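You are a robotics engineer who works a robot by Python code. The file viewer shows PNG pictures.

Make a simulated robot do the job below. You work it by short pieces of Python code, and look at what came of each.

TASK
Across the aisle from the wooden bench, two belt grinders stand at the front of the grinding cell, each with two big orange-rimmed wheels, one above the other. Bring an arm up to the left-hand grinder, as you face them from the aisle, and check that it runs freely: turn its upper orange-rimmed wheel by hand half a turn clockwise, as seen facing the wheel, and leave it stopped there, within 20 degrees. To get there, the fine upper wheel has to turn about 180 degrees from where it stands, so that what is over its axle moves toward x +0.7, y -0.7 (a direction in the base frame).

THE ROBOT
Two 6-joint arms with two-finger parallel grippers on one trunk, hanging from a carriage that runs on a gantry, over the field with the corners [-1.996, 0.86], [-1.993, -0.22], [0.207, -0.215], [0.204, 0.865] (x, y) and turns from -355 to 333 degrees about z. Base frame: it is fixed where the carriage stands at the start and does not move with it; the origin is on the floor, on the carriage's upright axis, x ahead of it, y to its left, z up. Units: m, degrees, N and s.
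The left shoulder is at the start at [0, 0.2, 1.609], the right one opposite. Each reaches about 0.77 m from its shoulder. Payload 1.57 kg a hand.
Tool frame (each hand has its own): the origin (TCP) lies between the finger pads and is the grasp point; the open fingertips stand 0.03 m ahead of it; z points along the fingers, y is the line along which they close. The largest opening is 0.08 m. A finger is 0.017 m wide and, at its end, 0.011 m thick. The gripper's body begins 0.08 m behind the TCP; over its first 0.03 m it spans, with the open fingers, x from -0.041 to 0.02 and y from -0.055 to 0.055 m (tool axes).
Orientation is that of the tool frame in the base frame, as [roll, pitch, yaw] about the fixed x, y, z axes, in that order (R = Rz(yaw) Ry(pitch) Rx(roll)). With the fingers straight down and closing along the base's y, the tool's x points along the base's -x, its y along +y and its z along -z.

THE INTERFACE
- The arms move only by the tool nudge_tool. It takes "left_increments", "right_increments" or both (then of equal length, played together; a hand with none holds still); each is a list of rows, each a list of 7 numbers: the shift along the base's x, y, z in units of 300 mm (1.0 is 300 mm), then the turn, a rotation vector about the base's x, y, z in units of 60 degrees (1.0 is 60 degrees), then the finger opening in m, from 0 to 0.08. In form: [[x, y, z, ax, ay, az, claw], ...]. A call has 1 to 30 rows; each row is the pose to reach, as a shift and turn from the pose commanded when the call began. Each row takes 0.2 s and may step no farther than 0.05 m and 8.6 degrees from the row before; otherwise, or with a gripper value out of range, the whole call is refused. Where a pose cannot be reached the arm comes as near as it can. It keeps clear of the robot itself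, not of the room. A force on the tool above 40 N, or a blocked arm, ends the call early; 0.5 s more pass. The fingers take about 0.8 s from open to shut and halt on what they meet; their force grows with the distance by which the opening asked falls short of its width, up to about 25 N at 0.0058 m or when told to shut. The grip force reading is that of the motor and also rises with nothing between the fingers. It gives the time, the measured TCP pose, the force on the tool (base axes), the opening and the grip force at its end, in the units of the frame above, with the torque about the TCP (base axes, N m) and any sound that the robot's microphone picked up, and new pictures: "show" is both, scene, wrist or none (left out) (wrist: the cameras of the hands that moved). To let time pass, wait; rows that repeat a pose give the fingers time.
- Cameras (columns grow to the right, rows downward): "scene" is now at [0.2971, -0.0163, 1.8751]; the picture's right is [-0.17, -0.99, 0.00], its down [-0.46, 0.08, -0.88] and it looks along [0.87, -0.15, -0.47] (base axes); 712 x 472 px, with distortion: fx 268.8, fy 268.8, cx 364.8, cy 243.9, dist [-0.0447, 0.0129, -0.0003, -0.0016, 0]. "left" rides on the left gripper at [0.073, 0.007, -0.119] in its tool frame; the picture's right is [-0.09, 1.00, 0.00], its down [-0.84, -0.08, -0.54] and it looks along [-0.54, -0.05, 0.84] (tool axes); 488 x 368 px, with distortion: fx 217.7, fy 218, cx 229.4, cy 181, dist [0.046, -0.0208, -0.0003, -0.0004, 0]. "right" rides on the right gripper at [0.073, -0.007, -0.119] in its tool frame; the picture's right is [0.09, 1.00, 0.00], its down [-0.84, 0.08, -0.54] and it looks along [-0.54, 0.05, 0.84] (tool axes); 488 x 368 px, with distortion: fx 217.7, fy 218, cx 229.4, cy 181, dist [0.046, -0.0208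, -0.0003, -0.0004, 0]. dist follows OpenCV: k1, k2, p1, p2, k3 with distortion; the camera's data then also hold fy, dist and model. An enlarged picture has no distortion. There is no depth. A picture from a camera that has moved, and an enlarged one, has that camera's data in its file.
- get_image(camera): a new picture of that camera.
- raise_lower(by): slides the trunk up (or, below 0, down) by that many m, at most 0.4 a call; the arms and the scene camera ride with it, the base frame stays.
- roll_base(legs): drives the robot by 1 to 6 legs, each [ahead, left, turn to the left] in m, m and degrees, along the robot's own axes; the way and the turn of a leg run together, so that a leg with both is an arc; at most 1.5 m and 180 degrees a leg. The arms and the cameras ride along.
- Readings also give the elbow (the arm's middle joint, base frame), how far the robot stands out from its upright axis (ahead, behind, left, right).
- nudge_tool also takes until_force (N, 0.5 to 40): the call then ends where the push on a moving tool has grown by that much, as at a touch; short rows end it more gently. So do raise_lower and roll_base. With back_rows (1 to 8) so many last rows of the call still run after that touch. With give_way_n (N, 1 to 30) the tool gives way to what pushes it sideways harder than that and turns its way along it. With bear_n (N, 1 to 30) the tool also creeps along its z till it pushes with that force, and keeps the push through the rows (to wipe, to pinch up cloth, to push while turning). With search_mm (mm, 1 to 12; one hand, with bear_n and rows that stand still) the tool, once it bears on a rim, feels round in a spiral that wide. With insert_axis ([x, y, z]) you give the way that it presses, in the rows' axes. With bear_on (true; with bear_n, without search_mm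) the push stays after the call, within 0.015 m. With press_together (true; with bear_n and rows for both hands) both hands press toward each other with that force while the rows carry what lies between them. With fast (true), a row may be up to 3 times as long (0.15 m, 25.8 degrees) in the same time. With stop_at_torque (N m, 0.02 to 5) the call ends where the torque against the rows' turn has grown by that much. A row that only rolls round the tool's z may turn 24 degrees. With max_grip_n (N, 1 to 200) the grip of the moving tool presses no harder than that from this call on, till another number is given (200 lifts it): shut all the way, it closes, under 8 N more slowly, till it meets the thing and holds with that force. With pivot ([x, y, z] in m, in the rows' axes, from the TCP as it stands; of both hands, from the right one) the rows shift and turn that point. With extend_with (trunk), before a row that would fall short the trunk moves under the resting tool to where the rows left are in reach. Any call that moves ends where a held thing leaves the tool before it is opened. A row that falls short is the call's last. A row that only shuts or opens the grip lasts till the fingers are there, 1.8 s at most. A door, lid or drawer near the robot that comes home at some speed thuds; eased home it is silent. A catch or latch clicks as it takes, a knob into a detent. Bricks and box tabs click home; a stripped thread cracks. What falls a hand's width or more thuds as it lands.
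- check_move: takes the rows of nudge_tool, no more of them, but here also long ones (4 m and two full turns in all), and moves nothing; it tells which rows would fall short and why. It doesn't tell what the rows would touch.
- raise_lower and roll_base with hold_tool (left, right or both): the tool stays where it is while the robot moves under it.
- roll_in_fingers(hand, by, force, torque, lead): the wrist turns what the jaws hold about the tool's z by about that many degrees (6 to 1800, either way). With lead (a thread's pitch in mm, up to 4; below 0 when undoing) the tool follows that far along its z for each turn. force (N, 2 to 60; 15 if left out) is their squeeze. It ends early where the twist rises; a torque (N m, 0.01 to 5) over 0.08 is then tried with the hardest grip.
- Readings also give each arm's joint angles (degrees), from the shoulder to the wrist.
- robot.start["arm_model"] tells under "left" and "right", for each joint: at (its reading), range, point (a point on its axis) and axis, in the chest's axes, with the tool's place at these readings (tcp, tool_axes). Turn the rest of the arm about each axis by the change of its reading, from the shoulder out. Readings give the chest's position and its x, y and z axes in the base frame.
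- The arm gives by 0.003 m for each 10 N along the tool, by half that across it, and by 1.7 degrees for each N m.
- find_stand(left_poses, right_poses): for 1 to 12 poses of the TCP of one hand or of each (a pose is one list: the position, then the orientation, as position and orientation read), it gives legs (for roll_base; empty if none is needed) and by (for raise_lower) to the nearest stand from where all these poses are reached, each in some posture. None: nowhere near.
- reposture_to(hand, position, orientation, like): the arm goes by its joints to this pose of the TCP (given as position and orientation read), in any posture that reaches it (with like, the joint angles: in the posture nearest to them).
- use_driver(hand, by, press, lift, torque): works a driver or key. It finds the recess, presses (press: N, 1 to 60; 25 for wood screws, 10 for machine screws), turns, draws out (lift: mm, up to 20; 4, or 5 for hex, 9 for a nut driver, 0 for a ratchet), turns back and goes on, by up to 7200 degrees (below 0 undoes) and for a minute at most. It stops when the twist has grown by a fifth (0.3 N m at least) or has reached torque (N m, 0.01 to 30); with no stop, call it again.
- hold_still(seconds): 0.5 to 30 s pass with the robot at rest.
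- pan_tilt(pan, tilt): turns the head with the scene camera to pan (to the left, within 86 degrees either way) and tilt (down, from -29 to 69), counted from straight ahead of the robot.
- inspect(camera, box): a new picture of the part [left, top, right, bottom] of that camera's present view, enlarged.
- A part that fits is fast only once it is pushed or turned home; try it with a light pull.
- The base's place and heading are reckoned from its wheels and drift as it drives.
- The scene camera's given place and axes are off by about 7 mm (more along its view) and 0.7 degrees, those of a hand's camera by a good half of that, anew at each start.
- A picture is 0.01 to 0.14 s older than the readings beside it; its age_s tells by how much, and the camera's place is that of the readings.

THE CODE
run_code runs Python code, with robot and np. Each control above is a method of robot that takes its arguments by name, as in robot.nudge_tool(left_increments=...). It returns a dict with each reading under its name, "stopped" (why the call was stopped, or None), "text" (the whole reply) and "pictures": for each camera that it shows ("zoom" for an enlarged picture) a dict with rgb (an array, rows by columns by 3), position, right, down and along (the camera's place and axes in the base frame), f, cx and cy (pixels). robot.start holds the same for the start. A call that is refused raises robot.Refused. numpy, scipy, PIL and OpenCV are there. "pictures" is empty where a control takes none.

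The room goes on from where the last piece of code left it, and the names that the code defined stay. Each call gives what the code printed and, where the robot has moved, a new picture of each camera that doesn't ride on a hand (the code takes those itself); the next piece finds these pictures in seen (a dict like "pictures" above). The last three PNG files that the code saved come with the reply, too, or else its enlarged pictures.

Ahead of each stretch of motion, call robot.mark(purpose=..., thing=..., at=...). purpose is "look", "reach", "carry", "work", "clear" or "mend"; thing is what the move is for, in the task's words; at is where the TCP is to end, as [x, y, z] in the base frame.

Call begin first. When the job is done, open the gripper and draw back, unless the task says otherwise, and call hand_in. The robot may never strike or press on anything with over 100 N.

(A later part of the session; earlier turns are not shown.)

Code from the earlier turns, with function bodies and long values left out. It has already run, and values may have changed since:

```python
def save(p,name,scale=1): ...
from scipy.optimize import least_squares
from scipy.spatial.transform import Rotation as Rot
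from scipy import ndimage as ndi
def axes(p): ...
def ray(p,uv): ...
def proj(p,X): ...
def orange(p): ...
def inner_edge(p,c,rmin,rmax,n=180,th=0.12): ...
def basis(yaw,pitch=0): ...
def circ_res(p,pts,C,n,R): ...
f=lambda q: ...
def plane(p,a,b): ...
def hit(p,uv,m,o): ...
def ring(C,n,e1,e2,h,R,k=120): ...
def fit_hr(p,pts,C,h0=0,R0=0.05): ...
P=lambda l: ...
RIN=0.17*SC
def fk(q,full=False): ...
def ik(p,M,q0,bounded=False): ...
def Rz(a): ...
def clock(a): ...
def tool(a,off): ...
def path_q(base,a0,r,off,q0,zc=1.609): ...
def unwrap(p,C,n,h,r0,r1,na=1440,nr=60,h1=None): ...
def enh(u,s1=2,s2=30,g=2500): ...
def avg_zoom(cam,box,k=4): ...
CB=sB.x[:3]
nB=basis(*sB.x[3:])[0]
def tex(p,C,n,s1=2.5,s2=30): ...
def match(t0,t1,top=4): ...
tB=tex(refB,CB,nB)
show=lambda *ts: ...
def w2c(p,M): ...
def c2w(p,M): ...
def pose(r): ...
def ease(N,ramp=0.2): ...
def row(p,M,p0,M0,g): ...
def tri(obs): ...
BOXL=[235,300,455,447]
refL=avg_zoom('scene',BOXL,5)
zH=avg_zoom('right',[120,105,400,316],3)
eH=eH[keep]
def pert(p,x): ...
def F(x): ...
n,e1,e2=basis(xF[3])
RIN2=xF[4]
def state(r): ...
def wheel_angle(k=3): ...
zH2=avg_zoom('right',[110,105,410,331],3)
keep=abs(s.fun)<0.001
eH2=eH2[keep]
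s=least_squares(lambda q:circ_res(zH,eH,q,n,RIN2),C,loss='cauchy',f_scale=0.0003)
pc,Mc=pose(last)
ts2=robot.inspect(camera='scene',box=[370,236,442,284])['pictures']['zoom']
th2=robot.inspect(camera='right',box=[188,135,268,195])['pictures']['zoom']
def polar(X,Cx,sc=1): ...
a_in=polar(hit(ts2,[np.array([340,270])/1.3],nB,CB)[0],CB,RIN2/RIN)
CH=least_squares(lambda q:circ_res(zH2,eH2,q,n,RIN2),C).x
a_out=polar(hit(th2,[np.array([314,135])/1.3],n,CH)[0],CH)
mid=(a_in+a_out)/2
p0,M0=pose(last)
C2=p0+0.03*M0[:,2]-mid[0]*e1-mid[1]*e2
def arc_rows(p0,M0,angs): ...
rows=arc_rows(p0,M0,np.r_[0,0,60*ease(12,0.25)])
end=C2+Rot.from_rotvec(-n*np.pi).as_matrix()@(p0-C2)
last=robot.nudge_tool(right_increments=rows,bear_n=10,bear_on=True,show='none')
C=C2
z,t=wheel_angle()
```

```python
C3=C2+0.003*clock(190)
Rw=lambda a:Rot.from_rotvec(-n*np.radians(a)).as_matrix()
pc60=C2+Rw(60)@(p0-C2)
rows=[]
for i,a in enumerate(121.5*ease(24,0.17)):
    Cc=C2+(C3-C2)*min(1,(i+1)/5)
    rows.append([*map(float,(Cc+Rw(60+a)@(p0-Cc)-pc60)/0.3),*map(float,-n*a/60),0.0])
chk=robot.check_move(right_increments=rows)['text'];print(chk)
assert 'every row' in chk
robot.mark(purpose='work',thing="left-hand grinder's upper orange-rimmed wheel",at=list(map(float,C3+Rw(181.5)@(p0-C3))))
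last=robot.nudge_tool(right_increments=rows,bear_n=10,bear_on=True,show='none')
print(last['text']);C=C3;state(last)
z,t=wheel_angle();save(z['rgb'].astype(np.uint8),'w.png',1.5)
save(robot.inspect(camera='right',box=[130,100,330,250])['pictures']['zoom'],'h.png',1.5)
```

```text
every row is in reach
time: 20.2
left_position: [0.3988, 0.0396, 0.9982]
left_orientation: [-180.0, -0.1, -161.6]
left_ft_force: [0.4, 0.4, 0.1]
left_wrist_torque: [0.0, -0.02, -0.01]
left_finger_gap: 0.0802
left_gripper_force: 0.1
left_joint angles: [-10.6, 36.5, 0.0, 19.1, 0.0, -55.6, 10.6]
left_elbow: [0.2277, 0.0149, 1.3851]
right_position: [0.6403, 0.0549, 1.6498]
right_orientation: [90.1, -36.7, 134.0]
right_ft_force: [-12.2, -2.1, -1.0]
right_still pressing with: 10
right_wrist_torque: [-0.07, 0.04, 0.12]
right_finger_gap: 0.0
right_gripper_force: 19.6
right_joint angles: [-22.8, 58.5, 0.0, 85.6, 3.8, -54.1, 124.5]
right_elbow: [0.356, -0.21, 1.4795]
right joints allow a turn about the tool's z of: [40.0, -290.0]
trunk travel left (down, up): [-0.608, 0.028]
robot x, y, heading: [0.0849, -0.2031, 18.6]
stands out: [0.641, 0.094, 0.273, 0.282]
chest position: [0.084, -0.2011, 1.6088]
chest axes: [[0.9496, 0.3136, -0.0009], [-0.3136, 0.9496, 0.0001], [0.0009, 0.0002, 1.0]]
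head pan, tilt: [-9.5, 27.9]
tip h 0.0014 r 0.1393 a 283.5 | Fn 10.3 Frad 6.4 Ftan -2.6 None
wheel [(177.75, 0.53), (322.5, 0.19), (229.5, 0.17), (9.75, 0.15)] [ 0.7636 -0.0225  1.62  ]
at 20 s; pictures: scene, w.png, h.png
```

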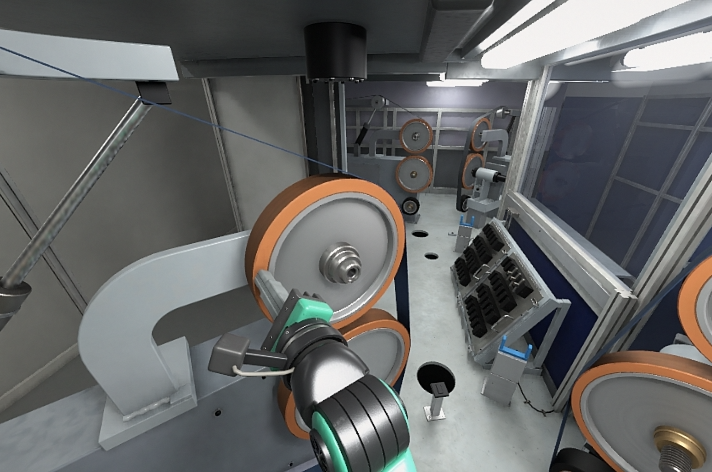

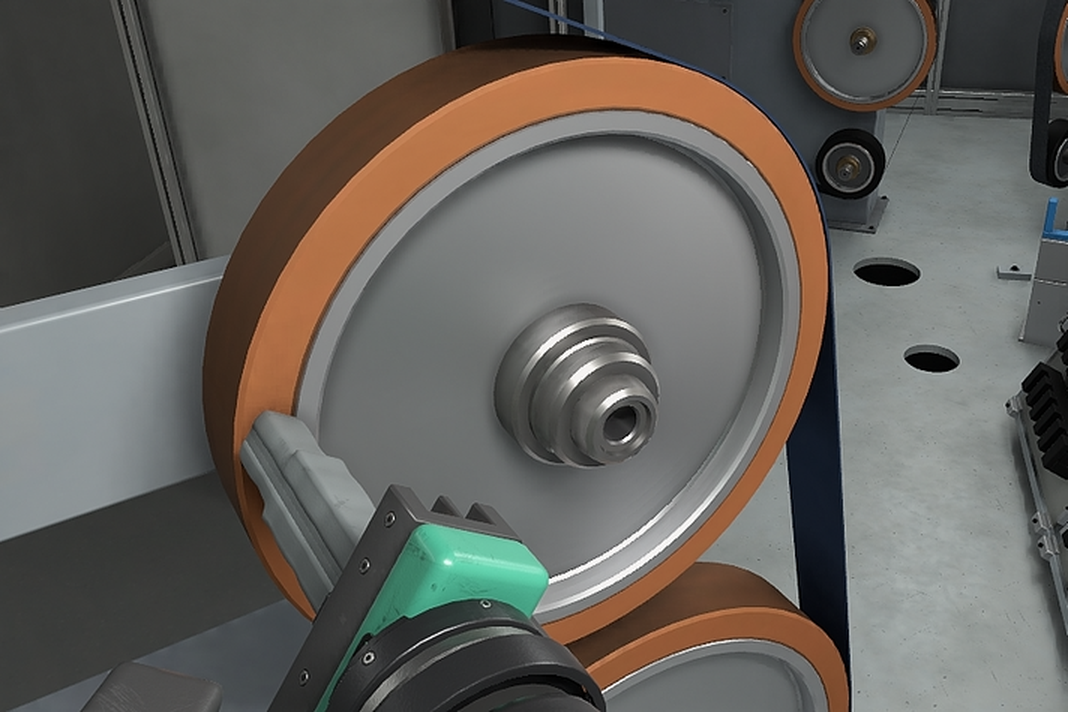

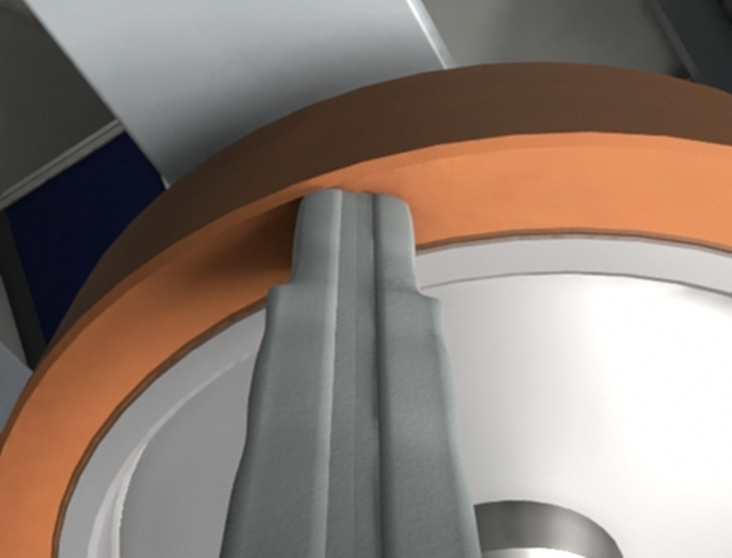

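```python
p1,M1=pose(last)
outs=np.r_[0.002,0.005,0.010,0.010+0.12*ease(10,0.25)]
rows=[];q=np.array(last['right_joint angles'])
for o in outs:
    s=np.clip((o-0.005)/0.125,0,1)
    p=p1+o*n+np.array([0,0,-0.07])*s**1.3
    M=Rot.from_rotvec(e1*np.radians(10*s)).as_matrix()@M1
    rows.append(row(p,M,p1,M1,0.08*np.clip((o-0.03)/0.07,0,1)))
    q,e=ik(*w2c(p,M),q);print(round(o,3),q.round(1),round(rows[-1][-1],3))
chk=robot.check_move(right_increments=rows)['text'];print(chk)
assert 'every row' in chk
robot.mark(purpose='clear',thing="left-hand grinder's upper orange-rimmed wheel",at=list(map(float,p)))
last=robot.nudge_tool(right_increments=rows,show='none')
print(last['text']);state(last)
z,t=wheel_angle(4)
import time;time.sleep(2)
z,t=wheel_angle(4);save(z['rgb'].astype(np.uint8),'w.png',1.5)
nowL=avg_zoom('scene',BOXL,4)
save(np.hstack([refL['rgb'],nowL['rgb']]).astype(np.uint8),'low.png')
sh=int(round(match(tB,t)[0][0]*4));save(show(tB,(np.roll(t[0],-sh,1),)),'t.png')
```

```text
0.002 [-23.   58.3   0.   86.3   3.5 -54.8 124.7] 0.0
0.005 [-23.   57.9   0.   87.4   3.4 -55.4 124.7] 0.0
0.01 [-23.   56.8   0.   89.3   3.5 -55.9 124.8] 0.0
0.013 [-22.9  56.1   0.   90.5   3.5 -56.1 124.8] 0.0
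0.023 [-22.9  54.    0.   93.9   3.5 -56.6 124.8] 0.0
0.038 [-22.8  50.4   0.   99.2   3.6 -57.1 124.9] 0.01
0.054 [-22.7  46.6   0.  104.2   3.7 -57.  124.8] 0.028
0.07 [-22.6  42.8   0.  108.8   3.8 -56.5 124.8] 0.046
0.086 [-22.5  38.8   0.  113.    4.  -55.5 124.7] 0.064
0.102 [-22.4  34.7   0.  116.9   4.2 -54.1 124.6] 0.08
0.117 [-22.3  30.5   0.  120.4   4.4 -52.1 124.4] 0.08
0.127 [-22.2  27.9   0.  122.3   4.6 -50.7 124.3] 0.08
0.13 [-22.2  27.1   0.  122.9   4.7 -50.2 124.2] 0.08
every row is in reach
time: 22.0
left_position: [0.3999, 0.038, 1.0004]
left_orientation: [-180.0, 0.0, -161.6]
left_ft_force: [0.3, -0.1, 0.5]
left_wrist_torque: [0.01, 0.03, -0.02]
left_finger_gap: 0.0802
left_gripper_force: 0.1
left_joint angles: [-10.6, 36.6, 0.0, 19.1, 0.0, -55.6, 10.6]
left_elbow: [0.2277, 0.0149, 1.3851]
right_position: [0.6229, 0.0348, 1.6404]
right_orientation: [86.7, -36.6, 135.7]
right_ft_force: [-0.3, -1.2, -0.3]
right_wrist_torque: [0.01, -0.01, 0.02]
right_finger_gap: 0.0102
right_gripper_force: 0.0
right_joint angles: [-22.5, 52.1, 0.0, 95.4, 3.6, -54.9, 124.7]
right_elbow: [0.3435, -0.223, 1.4464]
right hand out of reach, approached as far as the arm can: row 6 (row 6: joint 5 at its end (1 is at the shoulder); short by 0.01 m and 0.0 degrees)
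right joints allow a turn about the tool's z of: [40.0, -290.0]
trunk travel left (down, up): [-0.608, 0.028]
robot x, y, heading: [0.085, -0.2031, 18.6]
stands out: [0.619, 0.094, 0.273, 0.282]
chest position: [0.0847, -0.201, 1.6088]
chest axes: [[0.9496, 0.3135, 0.0], [-0.3135, 0.9496, 0.0], [0.0, 0.0, 1.0]]
head pan, tilt: [-9.5, 27.9]
tip h 0.0279 r 0.1348 a 280.5 | Fn 1.0 Frad -0.7 Ftan -0.2 None
wheel [(177.75, 0.39), (322.25, 0.2), (208.5, 0.19), (358.5, 0.16)] [ 0.7636 -0.0225  1.62  ]
wheel [(177.75, 0.4), (322.25, 0.2), (209.0, 0.19), (358.0, 0.16)] [ 0.7636 -0.0225  1.62  ]
at 22 s; pictures: scene, w.png, low.png, t.png
```

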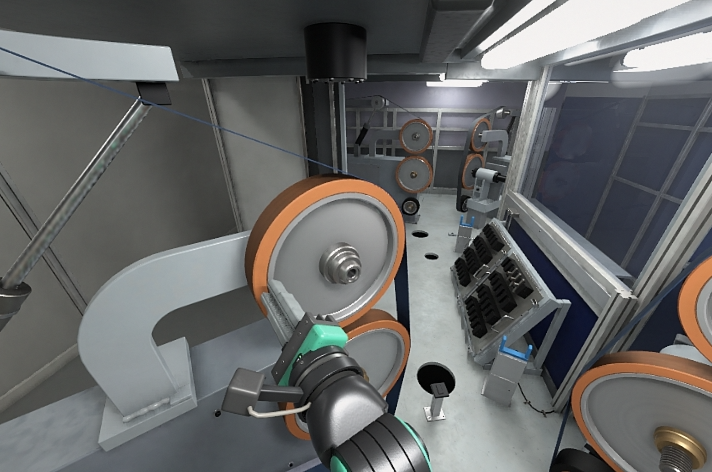

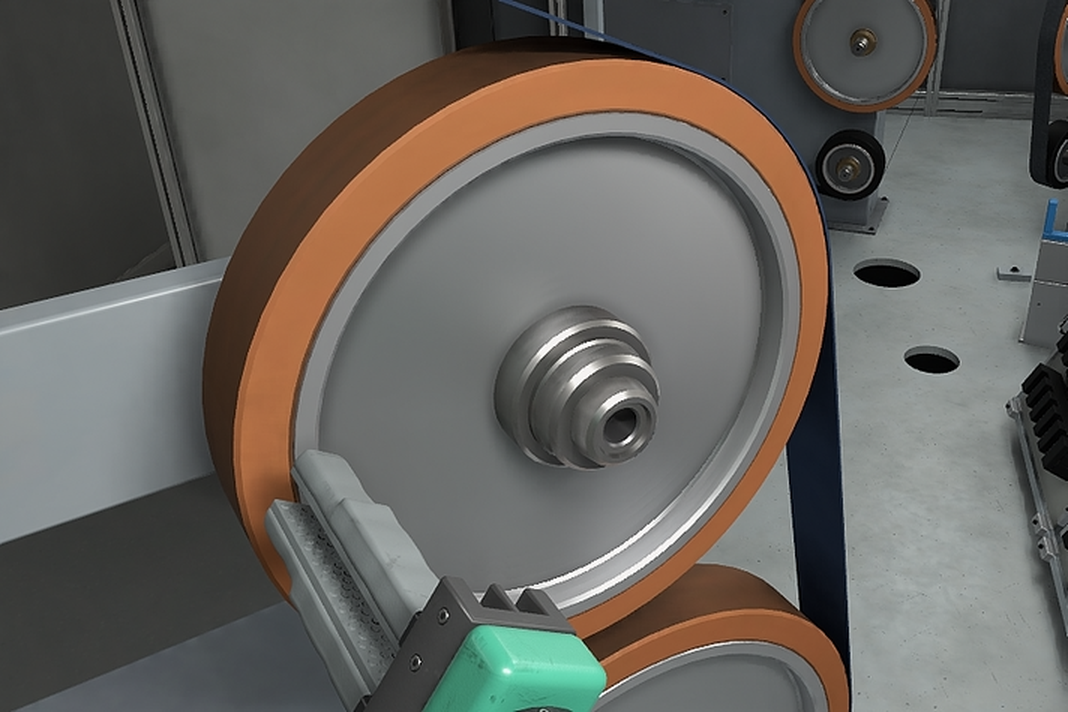

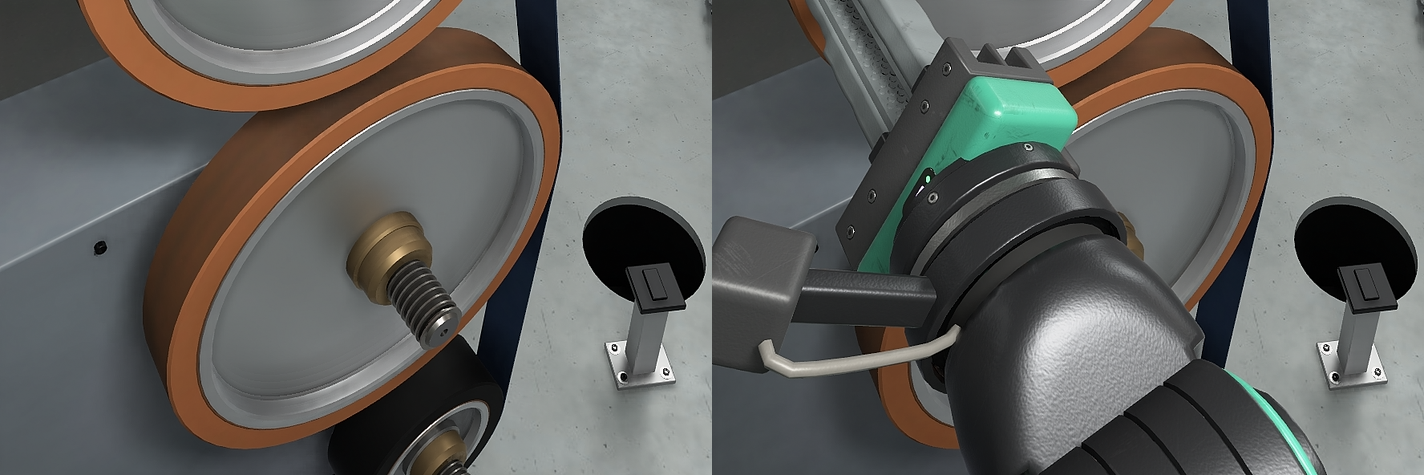

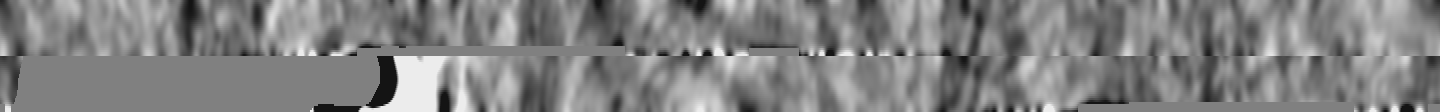

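```python
p1,M1=pose(last);q1=np.array(last['right_joint angles'])
ch=np.array(last['chest position']);Rc=np.array(last['chest axes']).T
q=q1.copy();rows=[];worst=0
for s in ease(9,0.25):
    p=p1+s*(0.105*n+np.array([0,0,-0.085]))
    M=Rot.from_rotvec(e1*np.radians(11*s)).as_matrix()@M1
    rows.append(row(p,M,p1,M1,min(0.08,0.02+0.1*s)))
    q,e=ik(*w2c(p,M),q);print(q.round(1));worst=min(worst,q[5])
chk=robot.check_move(right_increments=rows)['text'];print(chk)
assert 'every row' in chk and worst>-55.4
robot.mark(purpose='clear',thing="left-hand grinder's upper orange-rimmed wheel",at=list(map(float,p)))
last=robot.nudge_tool(right_increments=rows,show='none')
print(last['text']);state(last)
z,t=wheel_angle(4);save(z['rgb'].astype(np.uint8),'w.png',1.5)
nowL=avg_zoom('scene',BOXL,4)
# lower wheel: compare its fine texture with the picture from before
def hp(p):
    o=ndi.binary_erosion(orange(p)>0.15,iterations=4).astype(float);l=np.log(p['rgb'].sum(2)+10)
    h=ndi.gaussian_filter(l,1.2)-ndi.gaussian_filter(l,3);return h,(o>0)&(ndi.maximum_filter(abs(h),5)<0.012)
(a,ma),(b,mb)=hp(refL),hp(nowL);m=ma&mb
yy,xx=np.mgrid[:475,:712];low=m&(yy>125-np.clip(xx-330,0,None)*0.9)
print('lower wheel texture, same place:',np.corrcoef(a[low],b[low])[0,1],low.sum(),'| upper:',np.corrcoef(a[m&~low],b[m&~low])[0,1],(m&~low).sum())
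```

```text
[-22.5  51.1   0.   96.7   3.7 -54.9 124.7]
[-22.4  48.    0.  100.1   3.8 -54.1 124.6]
[-22.3  43.5   0.  104.7   4.  -52.5 124.5]
[-22.2  39.    0.  108.7   4.2 -50.5 124.3]
[-22.1  34.5   0.  112.3   4.5 -47.9 124.1]
[-21.9  30.    0.  115.4   4.9 -44.9 123.8]
[-21.8  25.5   0.  118.    5.4 -41.4 123.3]
[-21.7  22.5   0.  119.5   5.8 -38.8 122.9]
[-21.7  21.5   0.  120.    6.  -37.9 122.7]
every row is in reach
time: 24.2
left_position: [0.3999, 0.038, 1.0004]
left_orientation: [-180.0, 0.0, -161.6]
left_ft_force: [-0.2, 0.2, -0.1]
left_wrist_torque: [0.0, 0.0, -0.01]
left_finger_gap: 0.0802
left_gripper_force: 0.1
left_joint angles: [-10.6, 36.6, 0.0, 19.1, 0.0, -55.6, 10.6]
left_elbow: [0.2277, 0.0149, 1.3851]
right_position: [0.5488, -0.0389, 1.5541]
right_orientation: [73.3, -35.2, 143.4]
right_ft_force: [-1.7, -0.2, -0.1]
right_wrist_torque: [-0.05, -0.02, 0.0]
right_finger_gap: 0.0802
right_gripper_force: 0.2
right_joint angles: [-21.4, 21.4, 0.0, 119.8, 6.3, -37.8, 122.4]
right_elbow: [0.2537, -0.3031, 1.3366]
right joints allow a turn about the tool's z of: [50.0, -290.0]
trunk travel left (down, up): [-0.608, 0.028]
robot x, y, heading: [0.085, -0.2031, 18.6]
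stands out: [0.525, 0.094, 0.273, 0.281]
chest position: [0.0847, -0.201, 1.6088]
chest axes: [[0.9496, 0.3135, 0.0], [-0.3135, 0.9496, 0.0], [0.0, 0.0, 1.0]]
head pan, tilt: [-9.5, 27.9]
tip h 0.1332 r 0.1413 a 246.6 | Fn 1.4 Frad 1.0 Ftan 0.3 None
wheel [(178.0, 0.57), (358.5, 0.16), (268.5, 0.14), (8.5, 0.14)] [ 0.7637 -0.0225  1.62  ]
lower wheel texture, same place: 0.3553387798133632 10382 | upper: 0.030093246756426932 3381
at 24 s; pictures: scene, w.png
```

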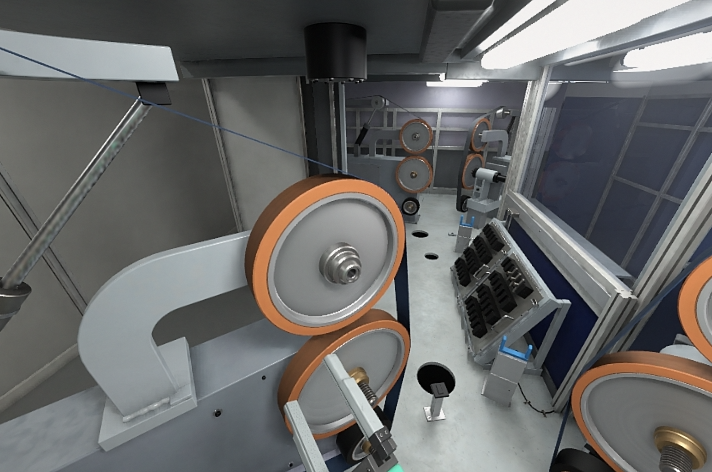

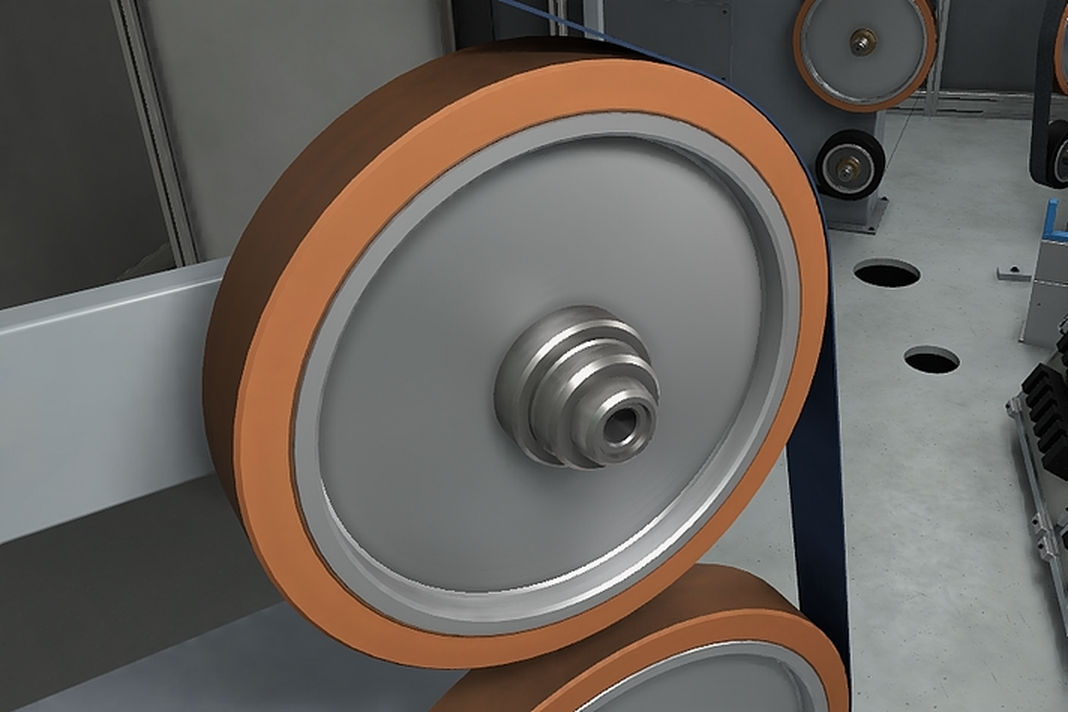

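Request:
hand_in()

```text
Handed in.
```

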